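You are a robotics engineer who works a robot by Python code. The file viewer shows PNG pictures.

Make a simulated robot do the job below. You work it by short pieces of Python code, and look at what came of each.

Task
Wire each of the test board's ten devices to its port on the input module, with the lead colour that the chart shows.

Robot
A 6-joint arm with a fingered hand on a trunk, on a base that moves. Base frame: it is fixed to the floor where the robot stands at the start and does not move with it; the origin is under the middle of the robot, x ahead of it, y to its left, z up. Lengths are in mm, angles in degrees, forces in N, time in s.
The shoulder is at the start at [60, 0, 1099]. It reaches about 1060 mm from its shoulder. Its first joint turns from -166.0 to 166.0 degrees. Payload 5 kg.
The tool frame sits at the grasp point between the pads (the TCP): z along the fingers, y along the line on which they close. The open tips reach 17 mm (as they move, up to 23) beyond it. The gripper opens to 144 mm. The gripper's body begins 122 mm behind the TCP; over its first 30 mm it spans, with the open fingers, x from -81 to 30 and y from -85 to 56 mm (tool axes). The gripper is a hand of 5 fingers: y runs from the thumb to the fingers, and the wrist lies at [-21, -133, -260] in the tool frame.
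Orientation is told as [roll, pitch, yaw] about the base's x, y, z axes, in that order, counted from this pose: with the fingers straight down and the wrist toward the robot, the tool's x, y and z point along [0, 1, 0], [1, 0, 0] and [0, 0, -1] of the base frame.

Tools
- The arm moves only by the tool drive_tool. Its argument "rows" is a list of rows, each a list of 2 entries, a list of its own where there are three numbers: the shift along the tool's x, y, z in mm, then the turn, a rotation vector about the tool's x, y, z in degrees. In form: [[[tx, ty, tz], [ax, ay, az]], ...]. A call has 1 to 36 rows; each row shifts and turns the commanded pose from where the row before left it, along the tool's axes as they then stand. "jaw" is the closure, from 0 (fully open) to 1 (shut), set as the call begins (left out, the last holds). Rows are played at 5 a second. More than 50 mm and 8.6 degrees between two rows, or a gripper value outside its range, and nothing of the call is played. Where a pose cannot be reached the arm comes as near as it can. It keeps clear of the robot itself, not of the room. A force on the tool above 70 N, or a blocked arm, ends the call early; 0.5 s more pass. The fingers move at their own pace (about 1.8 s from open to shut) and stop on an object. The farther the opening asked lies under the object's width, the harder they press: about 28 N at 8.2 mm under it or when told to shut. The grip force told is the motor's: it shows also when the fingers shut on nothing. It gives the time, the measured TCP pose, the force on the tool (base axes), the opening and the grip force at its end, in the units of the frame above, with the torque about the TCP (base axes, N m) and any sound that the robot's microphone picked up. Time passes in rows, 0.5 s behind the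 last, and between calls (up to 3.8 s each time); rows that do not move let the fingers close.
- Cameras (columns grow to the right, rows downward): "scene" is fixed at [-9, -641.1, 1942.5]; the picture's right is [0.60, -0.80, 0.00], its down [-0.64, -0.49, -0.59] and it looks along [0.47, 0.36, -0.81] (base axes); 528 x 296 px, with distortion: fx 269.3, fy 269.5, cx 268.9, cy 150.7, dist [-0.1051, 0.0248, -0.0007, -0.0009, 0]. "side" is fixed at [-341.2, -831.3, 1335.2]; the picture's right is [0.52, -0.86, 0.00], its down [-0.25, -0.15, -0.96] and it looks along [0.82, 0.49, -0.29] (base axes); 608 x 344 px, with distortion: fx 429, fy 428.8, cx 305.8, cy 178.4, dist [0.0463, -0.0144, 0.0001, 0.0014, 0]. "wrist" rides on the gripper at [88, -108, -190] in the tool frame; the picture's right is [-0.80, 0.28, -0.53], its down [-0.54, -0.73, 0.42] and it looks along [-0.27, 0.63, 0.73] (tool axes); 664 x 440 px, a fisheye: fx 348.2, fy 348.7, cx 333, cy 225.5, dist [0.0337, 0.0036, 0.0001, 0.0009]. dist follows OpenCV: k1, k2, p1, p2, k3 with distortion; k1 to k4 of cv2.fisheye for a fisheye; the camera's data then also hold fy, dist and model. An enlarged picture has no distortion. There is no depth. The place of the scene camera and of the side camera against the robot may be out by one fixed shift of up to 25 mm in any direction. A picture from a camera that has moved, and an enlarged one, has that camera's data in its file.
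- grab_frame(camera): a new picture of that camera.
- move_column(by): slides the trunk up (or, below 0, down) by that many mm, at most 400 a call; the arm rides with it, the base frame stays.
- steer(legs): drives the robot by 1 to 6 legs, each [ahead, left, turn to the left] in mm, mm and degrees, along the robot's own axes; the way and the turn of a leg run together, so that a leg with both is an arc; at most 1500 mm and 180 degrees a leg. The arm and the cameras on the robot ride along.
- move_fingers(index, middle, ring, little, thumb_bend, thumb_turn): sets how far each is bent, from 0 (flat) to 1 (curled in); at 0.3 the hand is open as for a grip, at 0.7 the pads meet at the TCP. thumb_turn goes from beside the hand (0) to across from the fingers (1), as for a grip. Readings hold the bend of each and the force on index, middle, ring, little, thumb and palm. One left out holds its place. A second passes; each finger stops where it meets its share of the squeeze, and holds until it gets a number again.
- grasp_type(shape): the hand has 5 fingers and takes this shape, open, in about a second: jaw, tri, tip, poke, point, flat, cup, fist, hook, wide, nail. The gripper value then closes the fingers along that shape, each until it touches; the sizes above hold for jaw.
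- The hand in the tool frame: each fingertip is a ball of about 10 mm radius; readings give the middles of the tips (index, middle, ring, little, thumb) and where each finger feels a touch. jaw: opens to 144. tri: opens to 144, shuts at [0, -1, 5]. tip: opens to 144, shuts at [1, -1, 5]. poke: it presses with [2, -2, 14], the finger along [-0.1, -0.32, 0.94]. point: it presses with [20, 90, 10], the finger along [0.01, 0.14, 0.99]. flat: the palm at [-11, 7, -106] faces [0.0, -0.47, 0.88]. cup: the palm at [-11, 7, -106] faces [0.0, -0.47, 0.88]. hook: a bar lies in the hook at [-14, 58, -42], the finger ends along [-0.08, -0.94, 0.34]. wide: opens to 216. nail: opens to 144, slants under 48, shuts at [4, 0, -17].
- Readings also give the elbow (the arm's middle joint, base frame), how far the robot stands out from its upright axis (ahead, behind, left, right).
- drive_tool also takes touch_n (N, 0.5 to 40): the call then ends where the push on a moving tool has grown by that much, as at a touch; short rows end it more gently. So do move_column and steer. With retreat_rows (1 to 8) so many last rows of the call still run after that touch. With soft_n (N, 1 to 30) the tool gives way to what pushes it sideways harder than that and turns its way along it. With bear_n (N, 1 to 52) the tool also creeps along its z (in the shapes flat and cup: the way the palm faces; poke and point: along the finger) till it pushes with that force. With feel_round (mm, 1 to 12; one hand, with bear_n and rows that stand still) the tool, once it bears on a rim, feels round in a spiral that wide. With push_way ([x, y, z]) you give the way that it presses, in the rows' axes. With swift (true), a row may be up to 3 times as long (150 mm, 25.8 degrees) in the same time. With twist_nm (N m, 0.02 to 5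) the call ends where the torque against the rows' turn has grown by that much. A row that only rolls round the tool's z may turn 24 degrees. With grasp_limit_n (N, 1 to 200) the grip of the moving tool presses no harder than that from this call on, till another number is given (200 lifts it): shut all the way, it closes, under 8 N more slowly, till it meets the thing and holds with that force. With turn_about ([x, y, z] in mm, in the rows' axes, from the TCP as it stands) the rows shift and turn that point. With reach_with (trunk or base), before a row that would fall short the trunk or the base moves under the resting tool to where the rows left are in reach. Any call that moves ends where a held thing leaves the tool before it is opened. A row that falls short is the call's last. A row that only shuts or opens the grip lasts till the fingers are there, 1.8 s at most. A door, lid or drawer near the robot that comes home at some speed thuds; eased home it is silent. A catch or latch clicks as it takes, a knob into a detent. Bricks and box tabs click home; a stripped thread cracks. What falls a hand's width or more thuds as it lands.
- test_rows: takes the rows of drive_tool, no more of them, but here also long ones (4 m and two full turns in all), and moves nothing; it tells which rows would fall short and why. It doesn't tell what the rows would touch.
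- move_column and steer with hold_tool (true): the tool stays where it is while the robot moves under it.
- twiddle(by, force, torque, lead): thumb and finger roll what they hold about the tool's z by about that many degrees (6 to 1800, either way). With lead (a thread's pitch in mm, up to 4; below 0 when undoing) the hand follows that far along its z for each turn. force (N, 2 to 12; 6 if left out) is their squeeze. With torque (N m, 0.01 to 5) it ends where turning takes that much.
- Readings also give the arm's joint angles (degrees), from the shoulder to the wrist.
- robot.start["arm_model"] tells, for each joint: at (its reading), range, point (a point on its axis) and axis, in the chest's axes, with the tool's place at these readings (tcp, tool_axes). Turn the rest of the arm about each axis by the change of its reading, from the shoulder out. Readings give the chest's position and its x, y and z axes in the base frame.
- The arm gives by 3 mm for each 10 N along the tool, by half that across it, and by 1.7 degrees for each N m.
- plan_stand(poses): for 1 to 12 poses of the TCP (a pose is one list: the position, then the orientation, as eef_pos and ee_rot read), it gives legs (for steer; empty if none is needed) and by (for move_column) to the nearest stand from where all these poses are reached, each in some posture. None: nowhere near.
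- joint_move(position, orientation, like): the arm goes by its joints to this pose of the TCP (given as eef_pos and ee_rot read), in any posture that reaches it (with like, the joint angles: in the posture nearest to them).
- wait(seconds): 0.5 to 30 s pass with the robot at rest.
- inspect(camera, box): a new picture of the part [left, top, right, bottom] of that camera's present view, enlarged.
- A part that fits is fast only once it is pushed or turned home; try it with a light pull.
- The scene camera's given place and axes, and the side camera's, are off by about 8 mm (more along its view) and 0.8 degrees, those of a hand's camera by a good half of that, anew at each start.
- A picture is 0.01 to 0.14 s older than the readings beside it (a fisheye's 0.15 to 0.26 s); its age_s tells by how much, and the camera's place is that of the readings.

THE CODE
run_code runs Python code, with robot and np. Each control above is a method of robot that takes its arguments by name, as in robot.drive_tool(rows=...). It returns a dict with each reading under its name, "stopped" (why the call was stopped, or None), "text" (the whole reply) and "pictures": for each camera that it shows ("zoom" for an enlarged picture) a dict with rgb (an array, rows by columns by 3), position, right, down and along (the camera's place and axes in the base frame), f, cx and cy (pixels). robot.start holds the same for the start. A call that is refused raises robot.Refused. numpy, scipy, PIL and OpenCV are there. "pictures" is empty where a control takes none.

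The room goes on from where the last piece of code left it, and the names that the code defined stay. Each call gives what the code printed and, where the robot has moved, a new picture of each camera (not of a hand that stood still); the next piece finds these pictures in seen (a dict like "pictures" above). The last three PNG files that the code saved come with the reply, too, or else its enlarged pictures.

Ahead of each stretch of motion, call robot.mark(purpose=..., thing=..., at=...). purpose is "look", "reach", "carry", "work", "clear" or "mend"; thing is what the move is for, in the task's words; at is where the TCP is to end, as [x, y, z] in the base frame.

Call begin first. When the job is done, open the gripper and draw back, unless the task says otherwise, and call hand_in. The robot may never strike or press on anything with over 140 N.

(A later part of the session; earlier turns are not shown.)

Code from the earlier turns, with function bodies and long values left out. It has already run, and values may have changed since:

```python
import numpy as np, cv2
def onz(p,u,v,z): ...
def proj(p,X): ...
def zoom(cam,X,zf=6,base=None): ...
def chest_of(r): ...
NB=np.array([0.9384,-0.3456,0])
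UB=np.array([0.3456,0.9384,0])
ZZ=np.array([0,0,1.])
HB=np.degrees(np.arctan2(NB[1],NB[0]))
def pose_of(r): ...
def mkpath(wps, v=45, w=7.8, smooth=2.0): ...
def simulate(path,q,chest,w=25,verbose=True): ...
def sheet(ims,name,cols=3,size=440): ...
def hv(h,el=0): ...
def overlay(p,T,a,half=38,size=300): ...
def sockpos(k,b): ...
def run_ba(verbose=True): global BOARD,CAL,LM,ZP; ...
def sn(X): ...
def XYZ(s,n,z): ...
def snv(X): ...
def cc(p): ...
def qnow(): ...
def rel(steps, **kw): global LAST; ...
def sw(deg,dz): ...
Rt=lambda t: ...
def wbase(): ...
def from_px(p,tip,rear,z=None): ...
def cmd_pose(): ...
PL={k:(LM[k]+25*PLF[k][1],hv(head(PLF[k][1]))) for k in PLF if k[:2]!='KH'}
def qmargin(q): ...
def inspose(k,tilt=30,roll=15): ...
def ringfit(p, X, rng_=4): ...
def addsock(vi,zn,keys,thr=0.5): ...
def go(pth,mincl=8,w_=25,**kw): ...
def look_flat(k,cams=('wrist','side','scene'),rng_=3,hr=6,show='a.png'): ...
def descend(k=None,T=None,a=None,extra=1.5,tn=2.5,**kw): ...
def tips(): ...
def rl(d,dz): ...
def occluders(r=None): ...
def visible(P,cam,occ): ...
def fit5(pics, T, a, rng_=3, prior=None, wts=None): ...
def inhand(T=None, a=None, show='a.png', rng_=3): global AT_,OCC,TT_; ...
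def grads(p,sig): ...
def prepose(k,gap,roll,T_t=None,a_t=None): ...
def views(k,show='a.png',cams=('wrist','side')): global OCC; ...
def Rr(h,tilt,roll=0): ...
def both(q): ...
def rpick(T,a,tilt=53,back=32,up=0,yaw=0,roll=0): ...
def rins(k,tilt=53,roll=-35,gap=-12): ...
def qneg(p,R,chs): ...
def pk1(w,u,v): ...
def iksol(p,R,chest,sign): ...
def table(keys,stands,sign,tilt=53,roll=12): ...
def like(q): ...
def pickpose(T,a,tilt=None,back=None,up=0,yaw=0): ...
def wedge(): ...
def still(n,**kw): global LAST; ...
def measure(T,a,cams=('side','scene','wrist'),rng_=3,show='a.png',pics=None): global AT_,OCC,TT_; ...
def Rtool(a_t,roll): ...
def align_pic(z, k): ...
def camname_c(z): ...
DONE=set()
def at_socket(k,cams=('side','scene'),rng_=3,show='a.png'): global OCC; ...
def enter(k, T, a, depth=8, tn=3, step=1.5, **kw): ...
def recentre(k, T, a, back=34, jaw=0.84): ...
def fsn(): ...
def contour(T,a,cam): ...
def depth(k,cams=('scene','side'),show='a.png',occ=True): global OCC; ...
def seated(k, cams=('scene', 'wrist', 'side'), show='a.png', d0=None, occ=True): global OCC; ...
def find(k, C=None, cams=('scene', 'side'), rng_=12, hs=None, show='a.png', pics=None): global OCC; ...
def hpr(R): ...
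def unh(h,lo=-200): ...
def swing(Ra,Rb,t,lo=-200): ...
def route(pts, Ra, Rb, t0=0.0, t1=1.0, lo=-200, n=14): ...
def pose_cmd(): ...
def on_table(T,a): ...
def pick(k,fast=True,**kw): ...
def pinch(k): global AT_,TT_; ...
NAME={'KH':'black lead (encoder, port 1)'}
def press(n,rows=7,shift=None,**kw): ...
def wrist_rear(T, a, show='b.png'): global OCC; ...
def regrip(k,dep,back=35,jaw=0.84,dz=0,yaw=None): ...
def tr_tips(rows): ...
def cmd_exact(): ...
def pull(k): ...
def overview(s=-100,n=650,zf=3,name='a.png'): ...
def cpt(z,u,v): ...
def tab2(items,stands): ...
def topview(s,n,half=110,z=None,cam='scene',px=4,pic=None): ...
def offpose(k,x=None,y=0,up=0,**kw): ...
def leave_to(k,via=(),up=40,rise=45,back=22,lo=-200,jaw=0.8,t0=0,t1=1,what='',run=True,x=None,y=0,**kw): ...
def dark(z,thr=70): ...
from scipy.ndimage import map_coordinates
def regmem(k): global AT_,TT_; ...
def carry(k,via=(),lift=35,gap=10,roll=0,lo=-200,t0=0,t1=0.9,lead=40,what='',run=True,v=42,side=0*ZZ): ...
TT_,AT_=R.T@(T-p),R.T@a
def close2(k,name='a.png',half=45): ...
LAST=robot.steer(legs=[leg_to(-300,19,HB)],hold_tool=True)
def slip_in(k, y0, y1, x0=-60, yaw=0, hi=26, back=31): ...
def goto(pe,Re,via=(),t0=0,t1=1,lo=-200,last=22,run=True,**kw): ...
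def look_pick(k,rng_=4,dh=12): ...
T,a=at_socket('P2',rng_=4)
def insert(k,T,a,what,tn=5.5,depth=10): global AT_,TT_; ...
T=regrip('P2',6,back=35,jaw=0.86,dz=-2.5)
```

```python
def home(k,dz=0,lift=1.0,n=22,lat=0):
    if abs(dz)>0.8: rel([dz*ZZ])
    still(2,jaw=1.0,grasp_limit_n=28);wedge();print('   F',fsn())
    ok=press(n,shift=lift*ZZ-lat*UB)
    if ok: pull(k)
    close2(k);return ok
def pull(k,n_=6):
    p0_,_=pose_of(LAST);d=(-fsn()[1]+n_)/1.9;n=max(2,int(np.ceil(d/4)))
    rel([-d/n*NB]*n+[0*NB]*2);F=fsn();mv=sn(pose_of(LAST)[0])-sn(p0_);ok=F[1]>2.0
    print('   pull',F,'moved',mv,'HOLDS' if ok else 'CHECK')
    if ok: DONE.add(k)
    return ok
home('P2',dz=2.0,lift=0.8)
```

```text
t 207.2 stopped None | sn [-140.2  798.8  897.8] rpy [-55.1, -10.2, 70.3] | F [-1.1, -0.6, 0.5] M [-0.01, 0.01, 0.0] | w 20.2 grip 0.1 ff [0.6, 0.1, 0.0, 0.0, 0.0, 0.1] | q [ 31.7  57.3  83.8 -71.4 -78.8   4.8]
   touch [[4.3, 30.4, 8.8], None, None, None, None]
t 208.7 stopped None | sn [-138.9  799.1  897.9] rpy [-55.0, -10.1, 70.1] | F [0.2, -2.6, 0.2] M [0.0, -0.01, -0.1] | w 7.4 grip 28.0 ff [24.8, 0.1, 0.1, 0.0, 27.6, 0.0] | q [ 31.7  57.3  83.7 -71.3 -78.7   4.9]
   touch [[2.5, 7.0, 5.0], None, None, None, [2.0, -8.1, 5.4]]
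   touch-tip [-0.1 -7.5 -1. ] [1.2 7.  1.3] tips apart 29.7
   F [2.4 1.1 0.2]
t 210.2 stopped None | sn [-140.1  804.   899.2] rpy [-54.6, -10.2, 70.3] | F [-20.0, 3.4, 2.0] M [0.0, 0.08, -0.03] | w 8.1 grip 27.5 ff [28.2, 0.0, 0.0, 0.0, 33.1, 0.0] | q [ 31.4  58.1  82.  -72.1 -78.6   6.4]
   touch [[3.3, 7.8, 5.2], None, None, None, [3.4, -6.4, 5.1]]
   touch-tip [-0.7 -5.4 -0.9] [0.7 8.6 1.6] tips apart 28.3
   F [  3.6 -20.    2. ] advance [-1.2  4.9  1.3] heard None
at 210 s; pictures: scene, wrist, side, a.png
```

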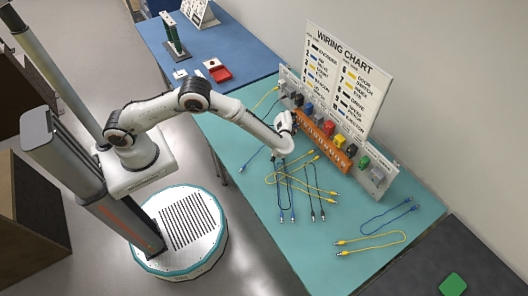

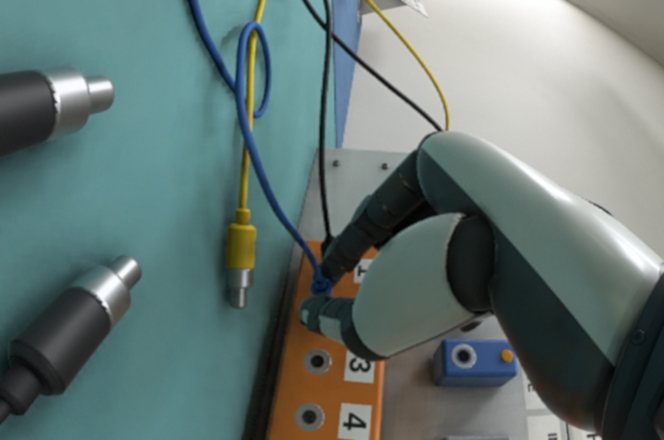

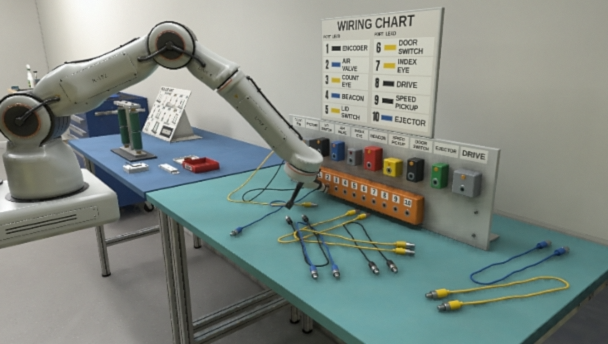

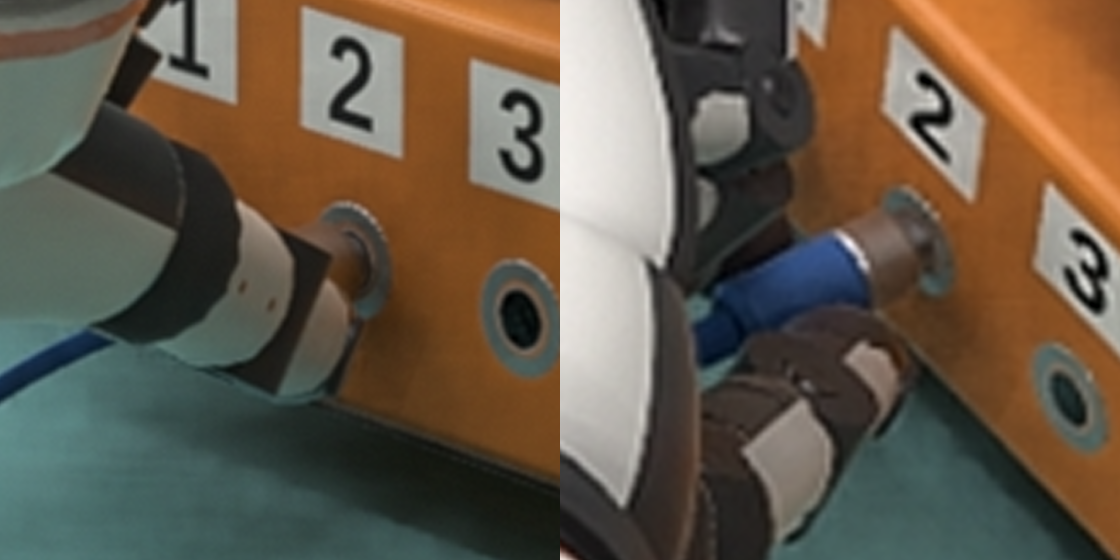

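```python
ok=press(26,rows=6,shift=-1.3*UB+0.5*ZZ)
if ok: pull('P2')
close2('P2')
```

```text
t 211.6 stopped None | sn [-139.8  807.9  899. ] rpy [-54.5, -10.2, 70.5] | F [-22.9, 6.7, 2.0] M [0.01, 0.08, 0.03] | w 8.2 grip 28.6 ff [29.9, 0.1, 0.1, 0.1, 32.4, 0.0] | q [ 31.2  58.7  80.6 -72.5 -78.7   7.5]
    heard snap
   touch [[3.8, 7.1, 5.4], None, None, None, [3.7, -7.0, 4.6]]
   touch-tip [-0.2 -6.1 -0.7] [1.  8.  1.1] tips apart 28.3
   F [  1.4 -23.8   2. ] advance [ 0.3  3.9 -0.2] heard snap
t 212.9 stopped None | sn [-140.1  805.9  898.5] rpy [-55.1, -10.0, 70.2] | F [4.5, -2.7, 0.1] M [0.0, -0.04, -0.03] | w 7.5 grip 27.9 ff [25.7, 0.0, 0.0, 0.0, 26.5, 0.1] | q [ 31.5  57.9  82.3 -71.5 -78.7   5.8]
   touch [[2.9, 7.4, 5.9], None, None, None, [2.9, -7.5, 5.3]]
   pull [1.  5.1 0.1] moved [-0.3 -2.  -0.5] HOLDS
at 213 s; pictures: scene, wrist, side, a.png
```

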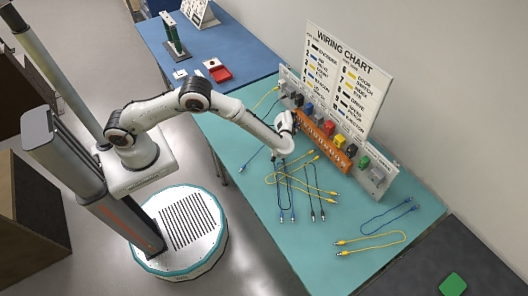

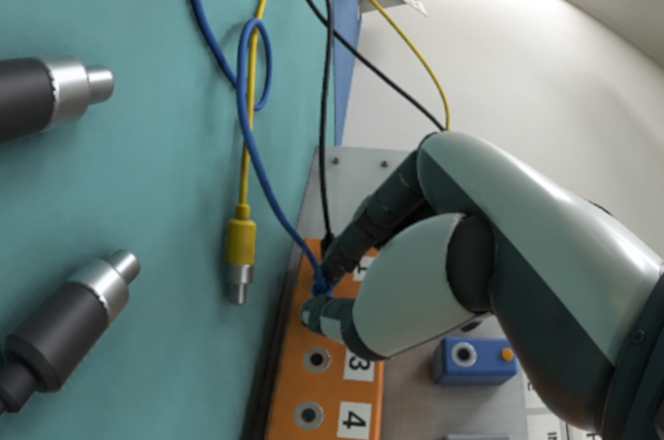

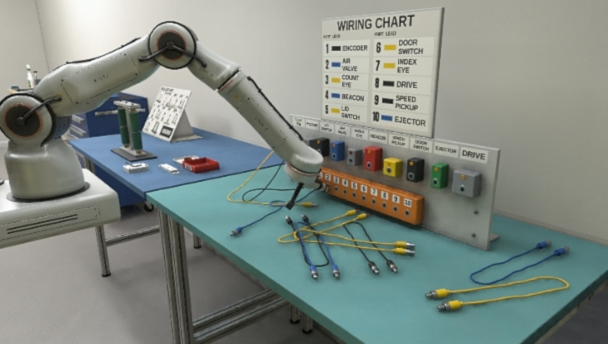

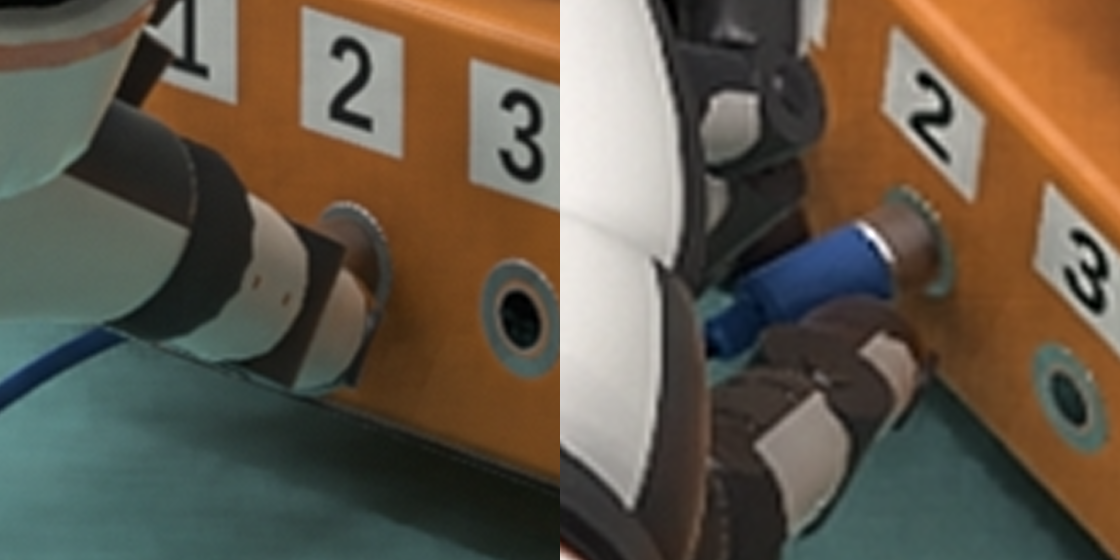

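```python
del PL['BLa']
w=wbase();c=onz(cc(w),240,255,ZP);print(sn(c))
ims=find('YLb',C=c,cams=('wrist',),rng_=6,hs=np.arange(-40,10,5),show=None)
z=zoom('side',XYZ(-150,650,870),4);z2=zoom('scene',XYZ(-150,620,870),4);z3=zoom('wrist',XYZ(-150,690,870),1.6,w)
sheet([ims[0],z3['rgb'],z['rgb'],z2['rgb']],'a.png',2,700)
```

```text
[-116.4  735.   857.4]
  YLb tip [-96.8 751.8 857.4] heading -50.0 score 0.77
at 213 s; pictures: a.png
```

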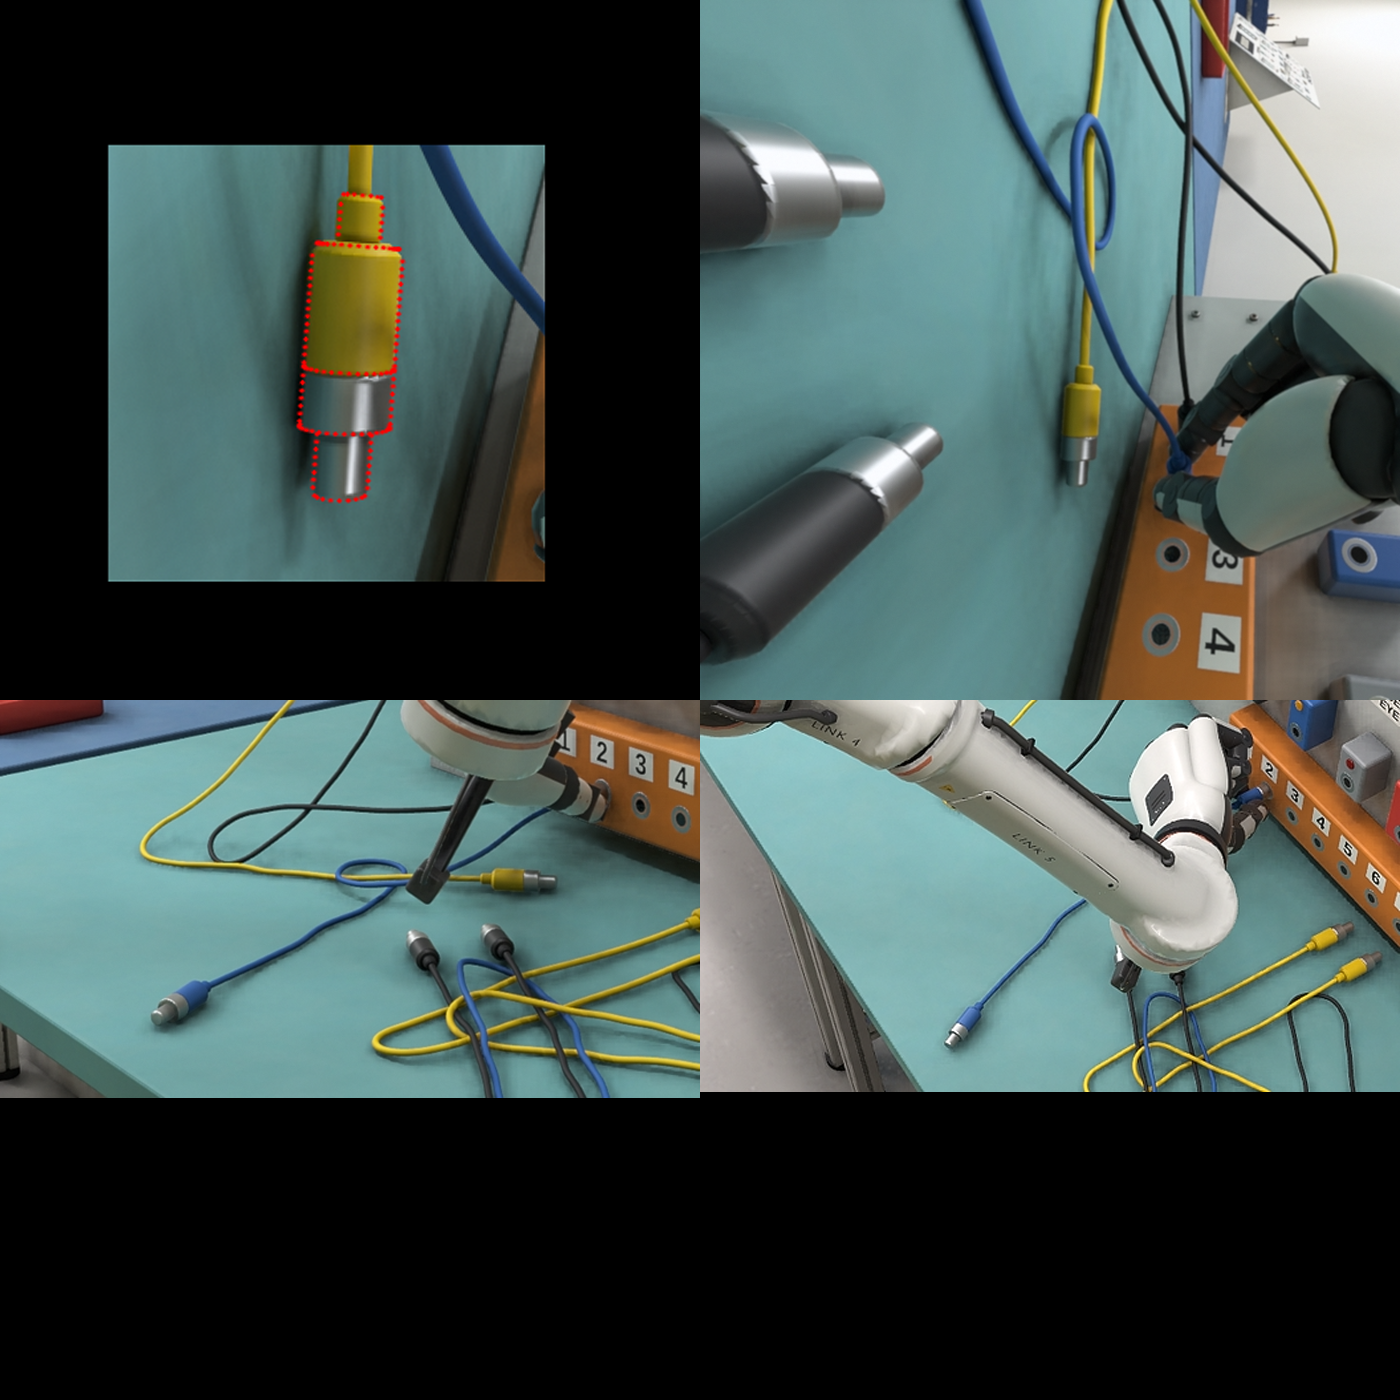

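```python
def cmask(z,col):
    g=z['rgb'].astype(float);r,gr,b=g[...,0],g[...,1],g[...,2]
    m={'B':(b>gr*1.18+4)&(b>r*1.3),'Y':(r>b*1.9+10)&(gr>b*1.7+8)&(gr>0.72*r),'K':g.max(2)<70}[col]
    return cv2.GaussianBlur(m.astype(np.float32),(0,0),1.5)
def cord(col,X0,ns,s0,s1,z0=851,z1=905,cams=('side','wrist'),zf=4):
    wb=wbase();Z_=[cc(zoom(c,X0,2.5 if c=='wrist' else zf,wb if c=='wrist' else None)) for c in cams];D=[cmask(z,col) for z in Z_]
    for n in ns:
        S,Z=np.meshgrid(np.arange(s0,s1,1.),np.arange(z0,z1,1.));P=XYZ(0,n,0)+S.reshape(-1,1)*(-UB)+Z.reshape(-1,1)*ZZ;sc=np.ones(len(P))
        for z,d in zip(Z_,D):
            uv=proj(z,P);sc*=0.05+map_coordinates(d,[uv[:,1],uv[:,0]],order=1,cval=0.3)
        m=sc>0.9*sc.max();print(n,snv(P[m]).mean(0).round(),snv(P[m]).std(0).round(),round(sc.max(),2))
cord('B',XYZ(-140,730,875),range(770,670,-10),-175,-110)
find('YLb',cams=('side','wrist'),rng_=3,hs=np.arange(-58,-40,4),show='a.png');
```

```text
770 [-145.  770.  888.] [6. 0. 4.] 0.88
760 [-139.  760.  889.] [18.  0. 13.] 0.86
750 [-154.  750.  874.] [22.  0. 16.] 0.9
740 [-164.  740.  864.] [8. 0. 5.] 0.93
730 [-155.  730.  867.] [14.  0.  9.] 0.93
720 [-148.  720.  870.] [16.  0. 10.] 0.93
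710 [-137.  710.  874.] [14.  0.  9.] 0.94
700 [-129.  700.  877.] [11.  0.  6.] 0.92
690 [-123.  690.  878.] [6. 0. 4.] 0.92
680 [-170.  680.  862.] [15.  0.  7.] 0.98
  YLb tip [-96.9 752.1 857.4] heading -49.6 score 0.63
at 213 s; pictures: a.png
```

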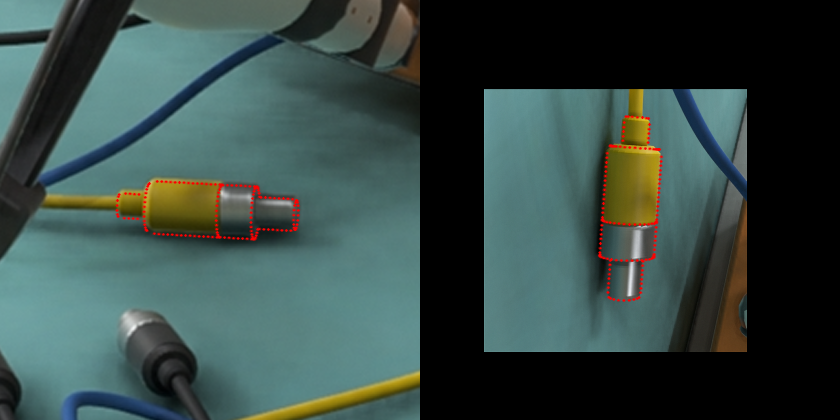

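```python
def release_to(k,up=30,x=None,y=0,rise=30,back=18,jaw=0.86,via=(),t0=0.15,t1=1,lo=-200,run=True,right=3,**kw):
    p,R=pose_cmd();pg,Rg_=offpose(k,x,y,up,**kw);p1=p+rise*ZZ-back*NB-right*UB
    wps=[(p,R),(p+6*ZZ-2*NB-right*0.5*UB,R,5),(p1,R,14)]+route([p1]+list(via)+[pg+[0,0,12]],R,Rg_,t0,t1,lo)[1:]+[(pg,Rg_,12)]
    pth=mkpath(wps,45,8.0,2)
    if not run: simulate(pth,qnow(),chest_of(LAST),12);return pth
    robot.mark(purpose='reach',thing=NAME.get(k[:2],k)+' plug',at=pickpose(*PL[k],**kw)[0].round().tolist())
    return go(pth,w_=14,jaw=jaw)
release_to('YLb',up=34,x=-28,y=3,t0=0)
look_pick('YLb')
cord('B',XYZ(-140,730,875),range(770,690,-10),-175,-110,cams=('side','scene','wrist'),zf=6)
p,R=pose_of(LAST);print([sn(p+R@f).round() for f in np.array(LAST['fingertips'])[[0,4]]])
```

```text
rows 13 ik True q end [ 15.6  38.1 121.6   1.5 -51.2 -47.9] limit margin 25 (J3) min|J5| 51 max step 14 clear 35 devices #8
t 216.2 stopped None | sn [-119.   729.2  897. ] rpy [-54.8, -1.7, 20.6] | F [-0.1, 0.2, 0.0] M [-0.02, 0.01, -0.03] | w 18.0 grip 0.0 ff [0.0, 0.0, 0.0, 0.1, 0.0, 0.0] | q [ 15.9  38.  121.5   0.9 -50.9 -47.3]
   err [0.7 0.  0.6] 0.28
  YLb tip [-99.  754.7 857.4] heading -48.7 score 0.48
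   pinch centre: 27.6 behind the tip, 6.4 right of the axis, yaw -0.9
770 [-139.  770.  893.] [1. 0. 1.] 0.05
760 [-132.  760.  897.] [0. 0. 0.] 0.01
750 [-133.  750.  868.] [17.  0. 12.] 0.0
740 [-136.  740.  878.] [1. 0. 1.] 0.05
730 [-135.  730.  873.] [0. 0. 0.] 0.06
720 [-133.  720.  872.] [1. 0. 0.] 0.05
710 [-133.  710.  869.] [0. 0. 0.] 0.05
700 [-133.  700.  866.] [0. 0. 0.] 0.05
[array([-130.,  748.,  893.]), array([-102.,  715.,  893.])]
at 216 s; pictures: scene, wrist, side, a.png
```

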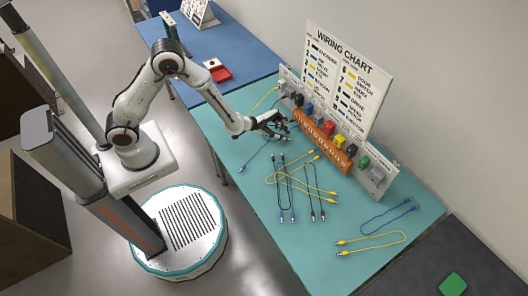

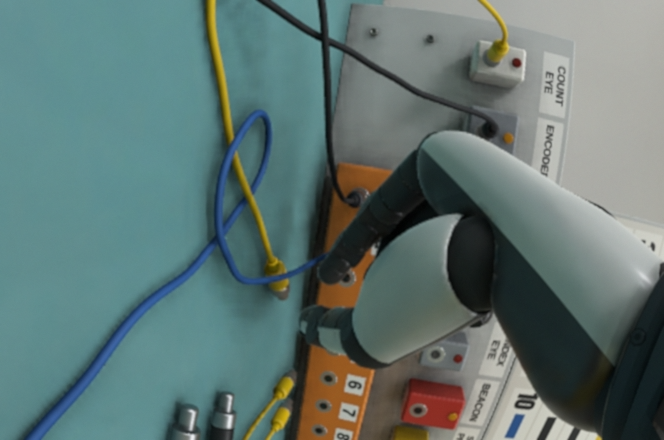

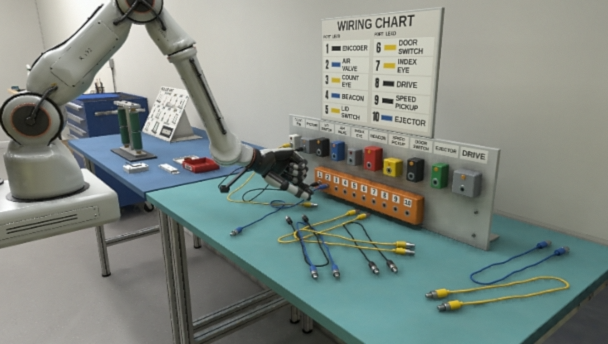

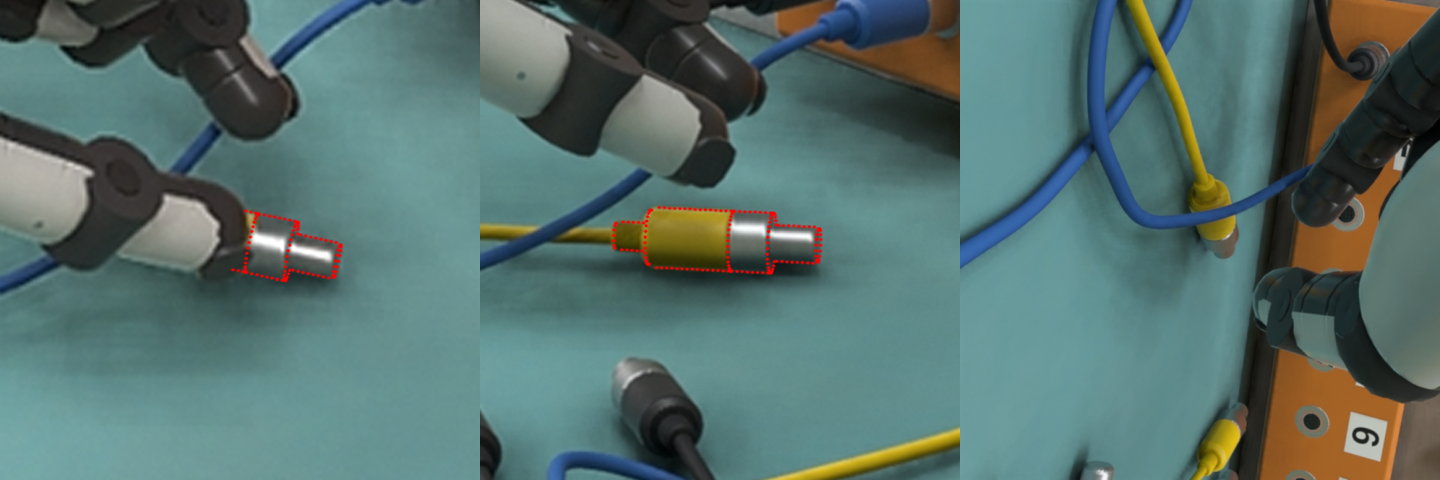

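```python
p,R=pose_cmd();o=lambda x,y,u:offpose('YLb',x,y,u)
go(mkpath([(p,R),o(-19,1,26)+(6,),o(-19,0.5,9)+(6,),o(-27,0,3)+(4,)],45,8,1),touch_n=5);tips()
look_pick('YLb')
```

```text
rows 9 ik True q end [ 15.6  43.2 119.1   1.7 -54.2 -47.3] limit margin 25 (J3) min|J5| 51 max step 1 clear 28 table #25
t 218.5 stopped None | sn [-121.7  735.1  866.7] rpy [-55.3, -1.9, 21.6] | F [1.8, -0.9, 2.4] M [0.05, -0.03, -0.03] | w 19.4 grip 0.0 ff [0.1, 0.0, 0.1, 0.0, 0.0, 0.0] | q [ 15.7  43.4 119.    1.8 -54.9 -47. ]
   err [1.1 0.7 1.3] 0.5
   tips [ 0.9 20.9  6.3] [  0.3 -22.4   4.6] height [13.2 13.2]
  YLb tip [-98.6 751.6 857.4] heading -52.5 score 0.42
   pinch centre: 24.1 behind the tip, -0.8 right of the axis, yaw 3.9
at 218 s; pictures: scene, wrist, side, a.png
```

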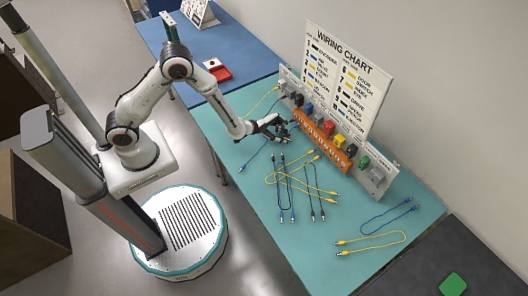

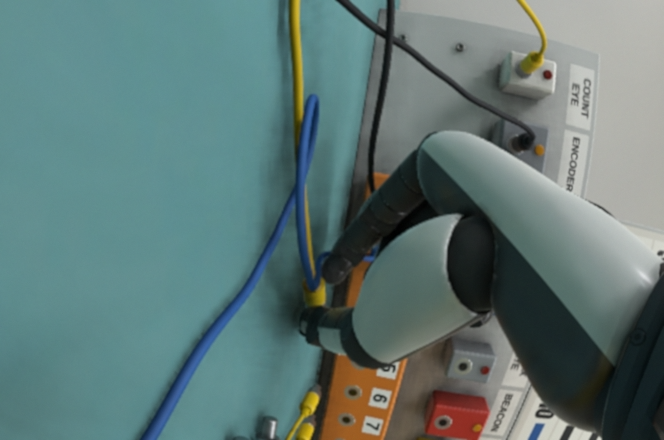

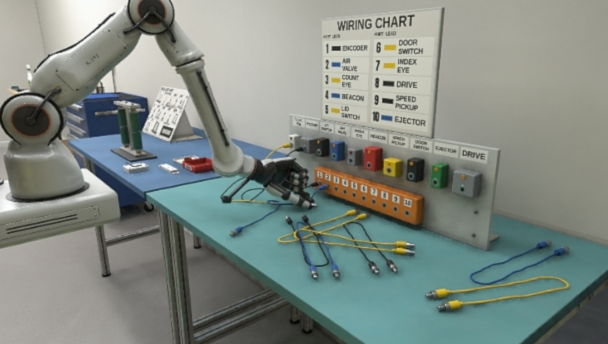

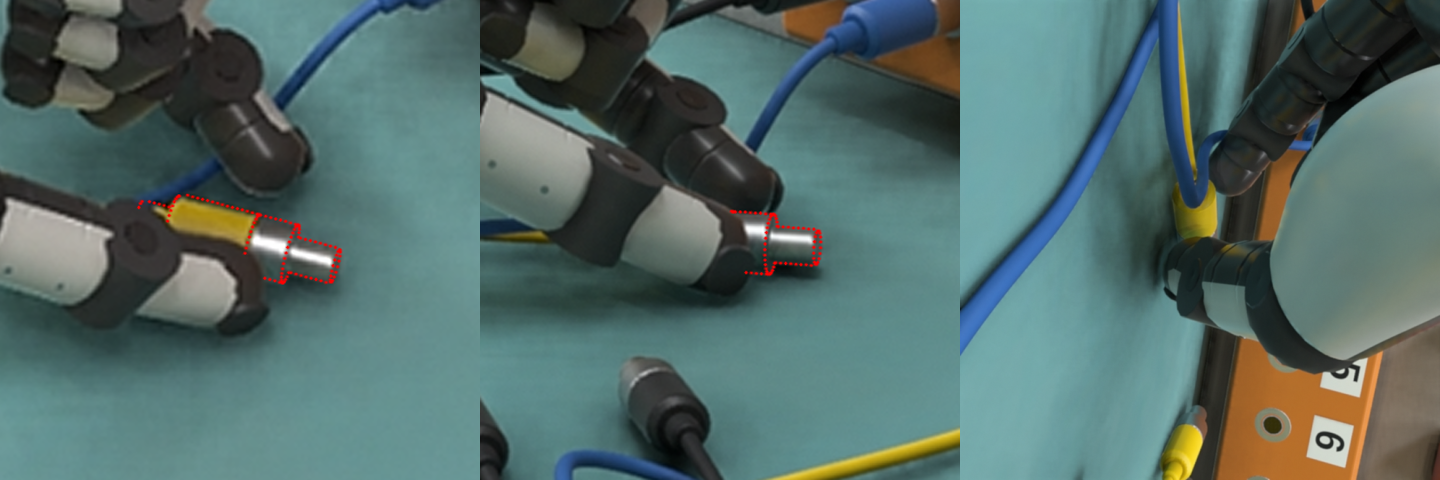

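```python
ok=pinch('YLb');print(ok)
look_pick('YLb');regmem('YLb')
```

```text
t 220.8 stopped None | sn [-122.8  734.   865.2] rpy [-55.5, -1.8, 21.6] | F [-0.7, -1.0, 7.2] M [-0.03, -0.04, -0.06] | w 4.1 grip 4.7 ff [6.9, 0.0, 0.1, 0.1, 8.7, 0.0] | q [ 15.6  43.6 119.    2.1 -55.2 -47.2]
   touch [[1.7, 6.3, 7.5], None, None, None, [1.9, -7.0, 6.4]]
   tips [ 0.7 14.7  7.2] [ -0.4 -16.    4.6] height [11.1 12.6]
   touch-tip [ 1.  -8.4  0.3] [2.3 9.  1.8] tips apart 30.8
True
  YLb tip [-102.9  756.4  857.4] heading -41.6 score 0.41
   pinch centre: 25.8 behind the tip, 0.8 right of the axis, yaw -7.1
   in hand [-10.3   3.4  29. ] [-0.6  0.1  0.8]
at 221 s; pictures: scene, wrist, side, a.png
```

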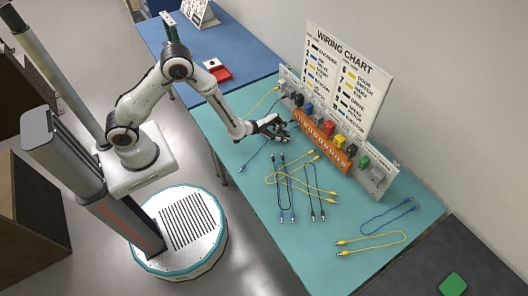

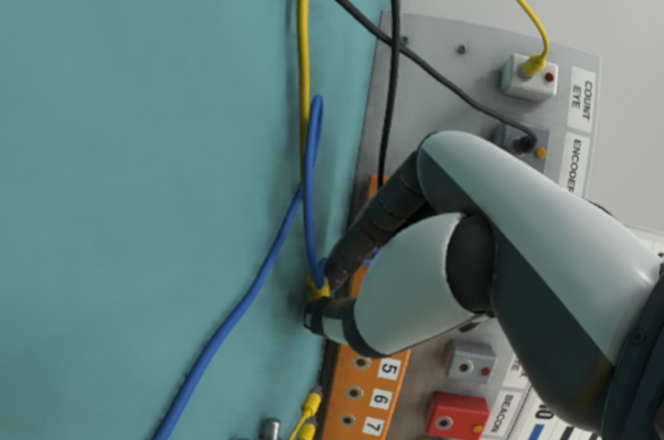

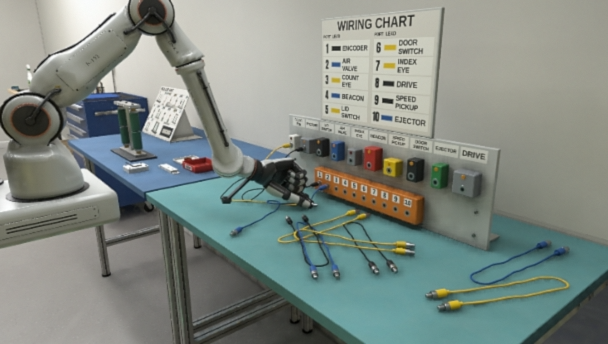

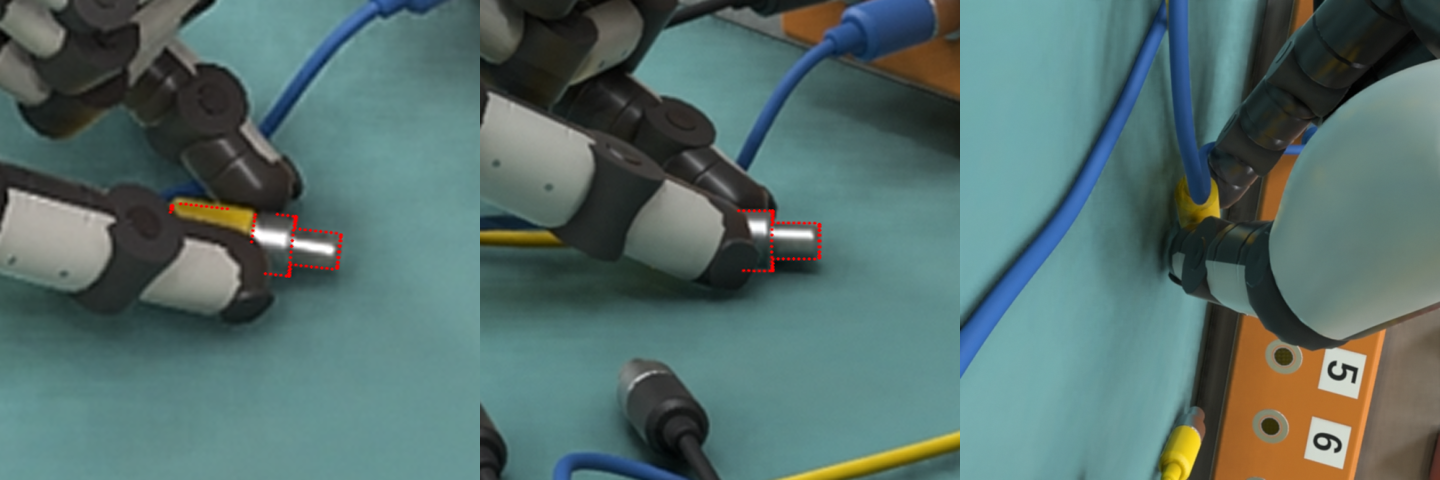

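```python
p,R=pose_cmd();p,_=pose_of(LAST);T,a=PL['YLb'];AT_=AT_*[1,0.5,1];AT_/=np.linalg.norm(AT_);TT_=TT_*[1,0.5,1]
pe,Re=prepose('P3',13,10);print(sn(pe))
robot.mark(purpose='carry',thing=NAME['YL']+' plug to port 3',at=prepose('P3',-12,10)[0].round().tolist())
f=hv(HB-50);R1=swing(R,Re,0.15);R2=swing(R,Re,0.75)
pth=mkpath([(p,R),(p+4*ZZ+3*f,R,4),(p+7*ZZ+34*f,R1,10),(pe-12*NB-6*ZZ-3*UB,R2,12),(pe,Re,8)],40,7,2)
go(pth,w_=12,grasp_limit_n=14);wedge()
T,a=at_socket('P3',rng_=5)
```

```text
[-98.8 788.7 902.6]
rows 13 ik True q end [ 35.   56.8  84.  -71.3 -78.5   4.9] limit margin 28 (J3) min|J5| 54 max step 12 clear 25 table #25
t 223.7 stopped None | sn [-98.8 789.5 898.5] rpy [-54.5, -10.1, 66.5] | F [-0.5, -0.2, 0.6] M [0.02, -0.02, -0.01] | w 1.7 grip 13.9 ff [15.3, 0.0, 0.0, 0.1, 14.5, 0.0] | q [ 35.   57.2  83.5 -72.  -78.2   5.7]
   err [-0.   0.8 -4.1] 0.6
   touch [[2.7, 7.3, 7.5], None, None, None, [2.1, -6.0, 5.9]]
   touch-tip [ 0.6 -6.7  0. ] [1.9 7.7 1.1] tips apart 27.9
   sockets side [('P3', [0.1, -0.2], 0.91), ('P4', [0.2, -0.1], 0.93), ('P5', [0.1, -0.1], 0.94)]
   sockets scene [('P3', [-0.4, 0.3], 0.84), ('P4', [-0.1, 0.3], 0.83), ('P5', [-0.5, 0.3], 0.83), ('D4', [0.3, -0.1], 0.68), ('D5', [0.2, 0.3], 0.49)]
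   in hand: tip [-9.4  1.  28.7] tilt 57.1 yaw 2.3 pinch 24.6 behind tip, axis off pinch [ 2.8 -0.1  1.8] [0.59, 0.65] [11, 45]
   tip minus socket (s,n,z) [  0.4 -13.1  -5. ] axis: right 1.0 up -2.2 deg
at 224 s; pictures: scene, wrist, side, a.png
```

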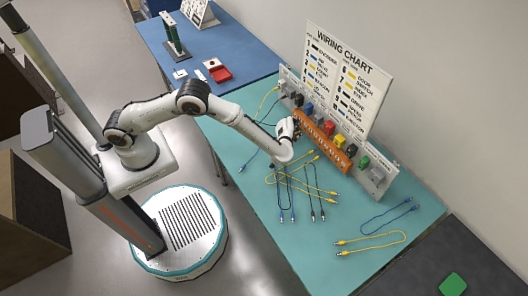

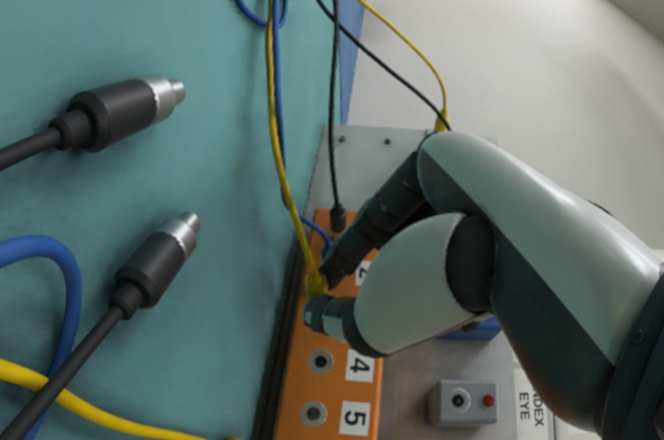

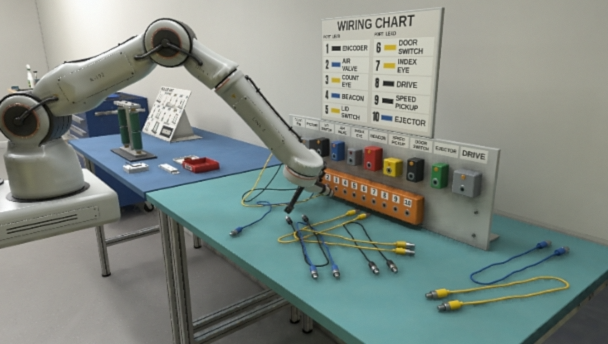

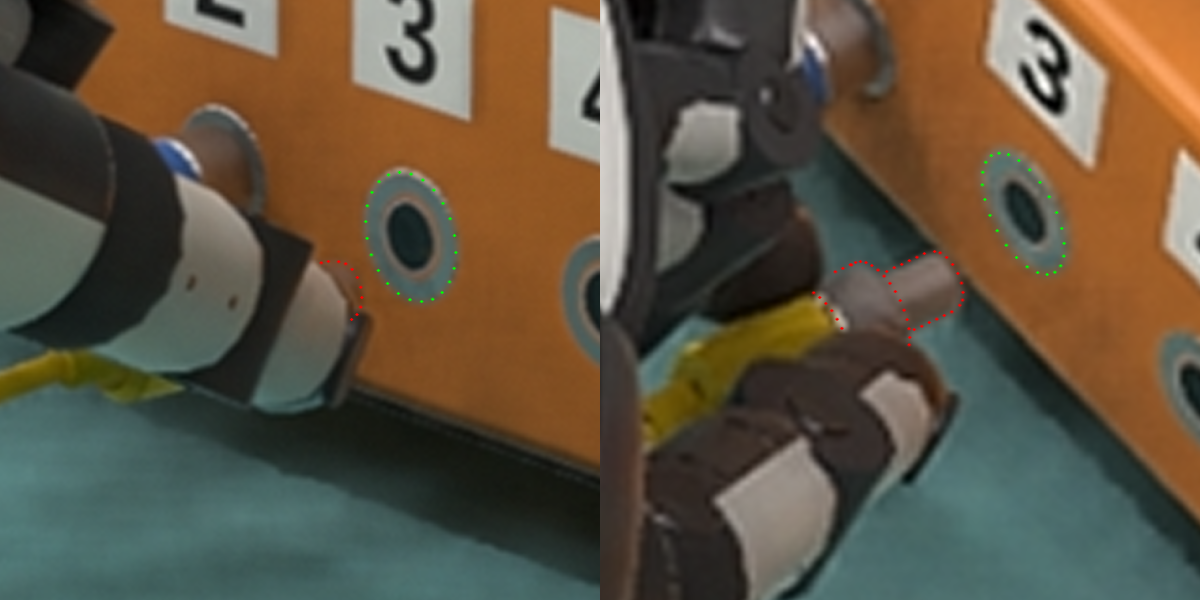

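```python
p,R=pose_of(LAST);wb=wbase();zw=zoom('wrist',p,6,wb)
ims=[]
for z in [align_pic(cc(zoom(c,T-20*a,6)),'P3') for c in ('side','scene')]+[cc(zw)]:
    OCC=(np.array([[0,0,5000.]]),np.array([1.]));ims.append(overlay(z,T,a,45,520))
sheet(ims,'a.png',3,520)
```

```text
   sockets side [('P3', [0.1, -0.1], 0.9), ('P4', [0.2, -0.1], 0.94), ('P5', [0.1, -0.1], 0.94)]
   sockets scene [('P3', [-0.5, 0.3], 0.82), ('P4', [-0.5, 0.3], 0.82), ('P5', [-0.6, 0.4], 0.84), ('D4', [0.3, -0.1], 0.66), ('D5', [0.1, 0.1], 0.47)]
at 224 s; pictures: a.png
```

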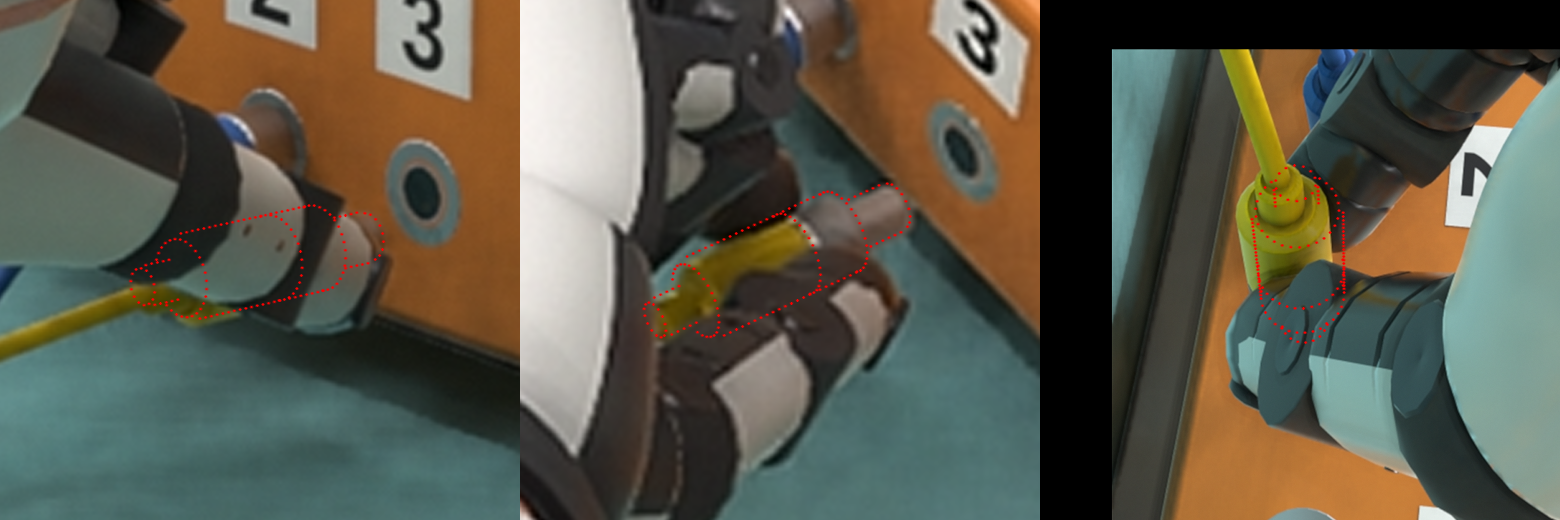

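```python
a=a+0.033*ZZ;a/=np.linalg.norm(a)
insert('P3',T,a,NAME['YL']+' plug into port 3')
```

```text
rows 12 ik True q end [ 33.7  59.5  78.1 -72.7 -78.6   8.8] limit margin 58 (J2) min|J5| 78 max step 1 clear 25 devices #8
t 226.8 stopped stopped in row 12: the force on the tool changed by as much as was asked; the commanded pose now lies on the row's line, as far along as the tool got | sn [-98.4 808.7 904.7] rpy [-54.6, -10.0, 67.3] | F [-0.8, 1.0, 0.0] M [0.04, 0.0, -0.03] | w 2.2 grip 14.2 ff [15.9, 0.0, 0.0, 0.0, 15.2, 0.0] | q [ 34.   59.   79.  -72.8 -78.3   8.3]
   err [ 0.4 -3.4  1.3] 0.31
   touch [[3.0, 6.9, 7.8], None, None, None, [2.0, -6.0, 6.7]]
   tip by the readings [0.5 6.  1.2]
   touch-tip [ 0.9 -7.1  0.3] [1.8 7.7 1.9] tips apart 27.9
   F [-0.7 -1.1  0. ]
at 227 s; pictures: scene, wrist, side, a.png
```

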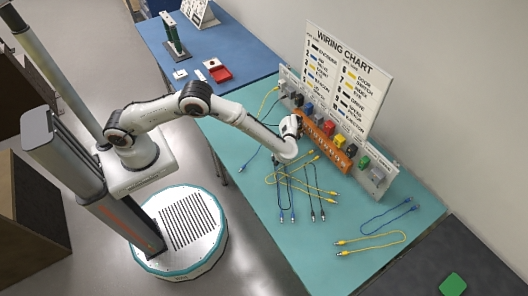

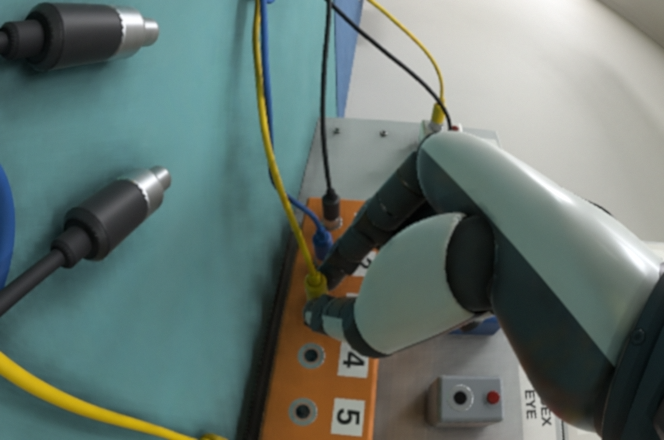

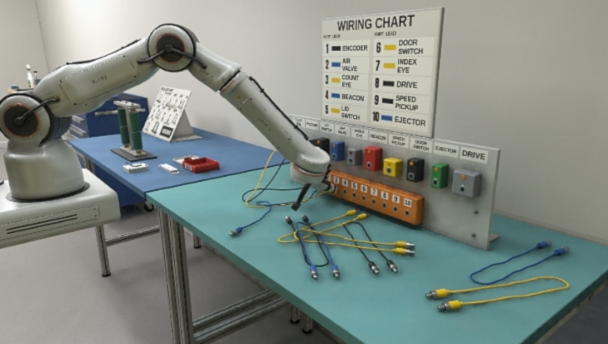

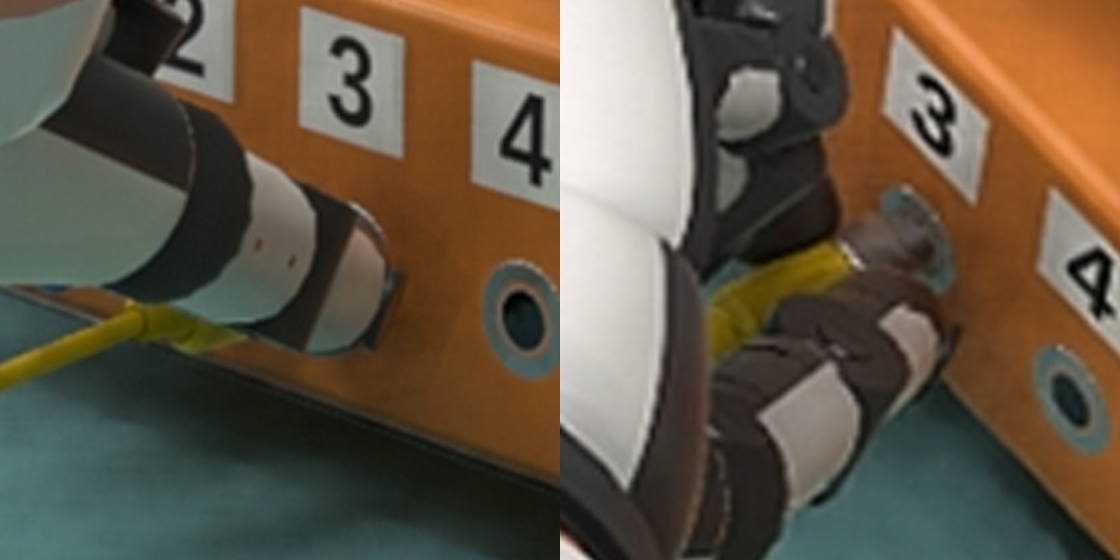

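```python
T=regrip('P3',6,back=35,jaw=0.87,dz=-0.8);d=wrist_rear(T,NB);close2('P3')
```

```text
shift [-1.8 -9.9 -7.2] yaw 2.931378778348119
rows 4 ik True q end [ 34.6  60.1  77.8 -74.3 -81.4   9.3] limit margin 58 (J2) min|J5| 78 max step 1 clear 28 devices #8
t 228.0 stopped None | sn [-99.3 799.6 897.5] rpy [-54.8, -10.2, 70.5] | F [0.0, -0.8, 0.3] M [0.01, 0.03, 0.03] | w 19.7 grip 0.0 ff [0.0, 0.0, 0.0, 0.0, 0.1, 0.0] | q [ 34.9  60.6  77.1 -74.2 -82.2   9.7]
   err [ 0.9  0.8 -0. ] 0.37
   tips [ 0.5 20.3  5.7] [  0.7 -21.9   2.8] height [47.6 41.6]
   wrist: plug axis against pinch: right -0.8 up -0.6 (score 0.73)
at 228 s; pictures: scene, wrist, side, b.png, a.png
```

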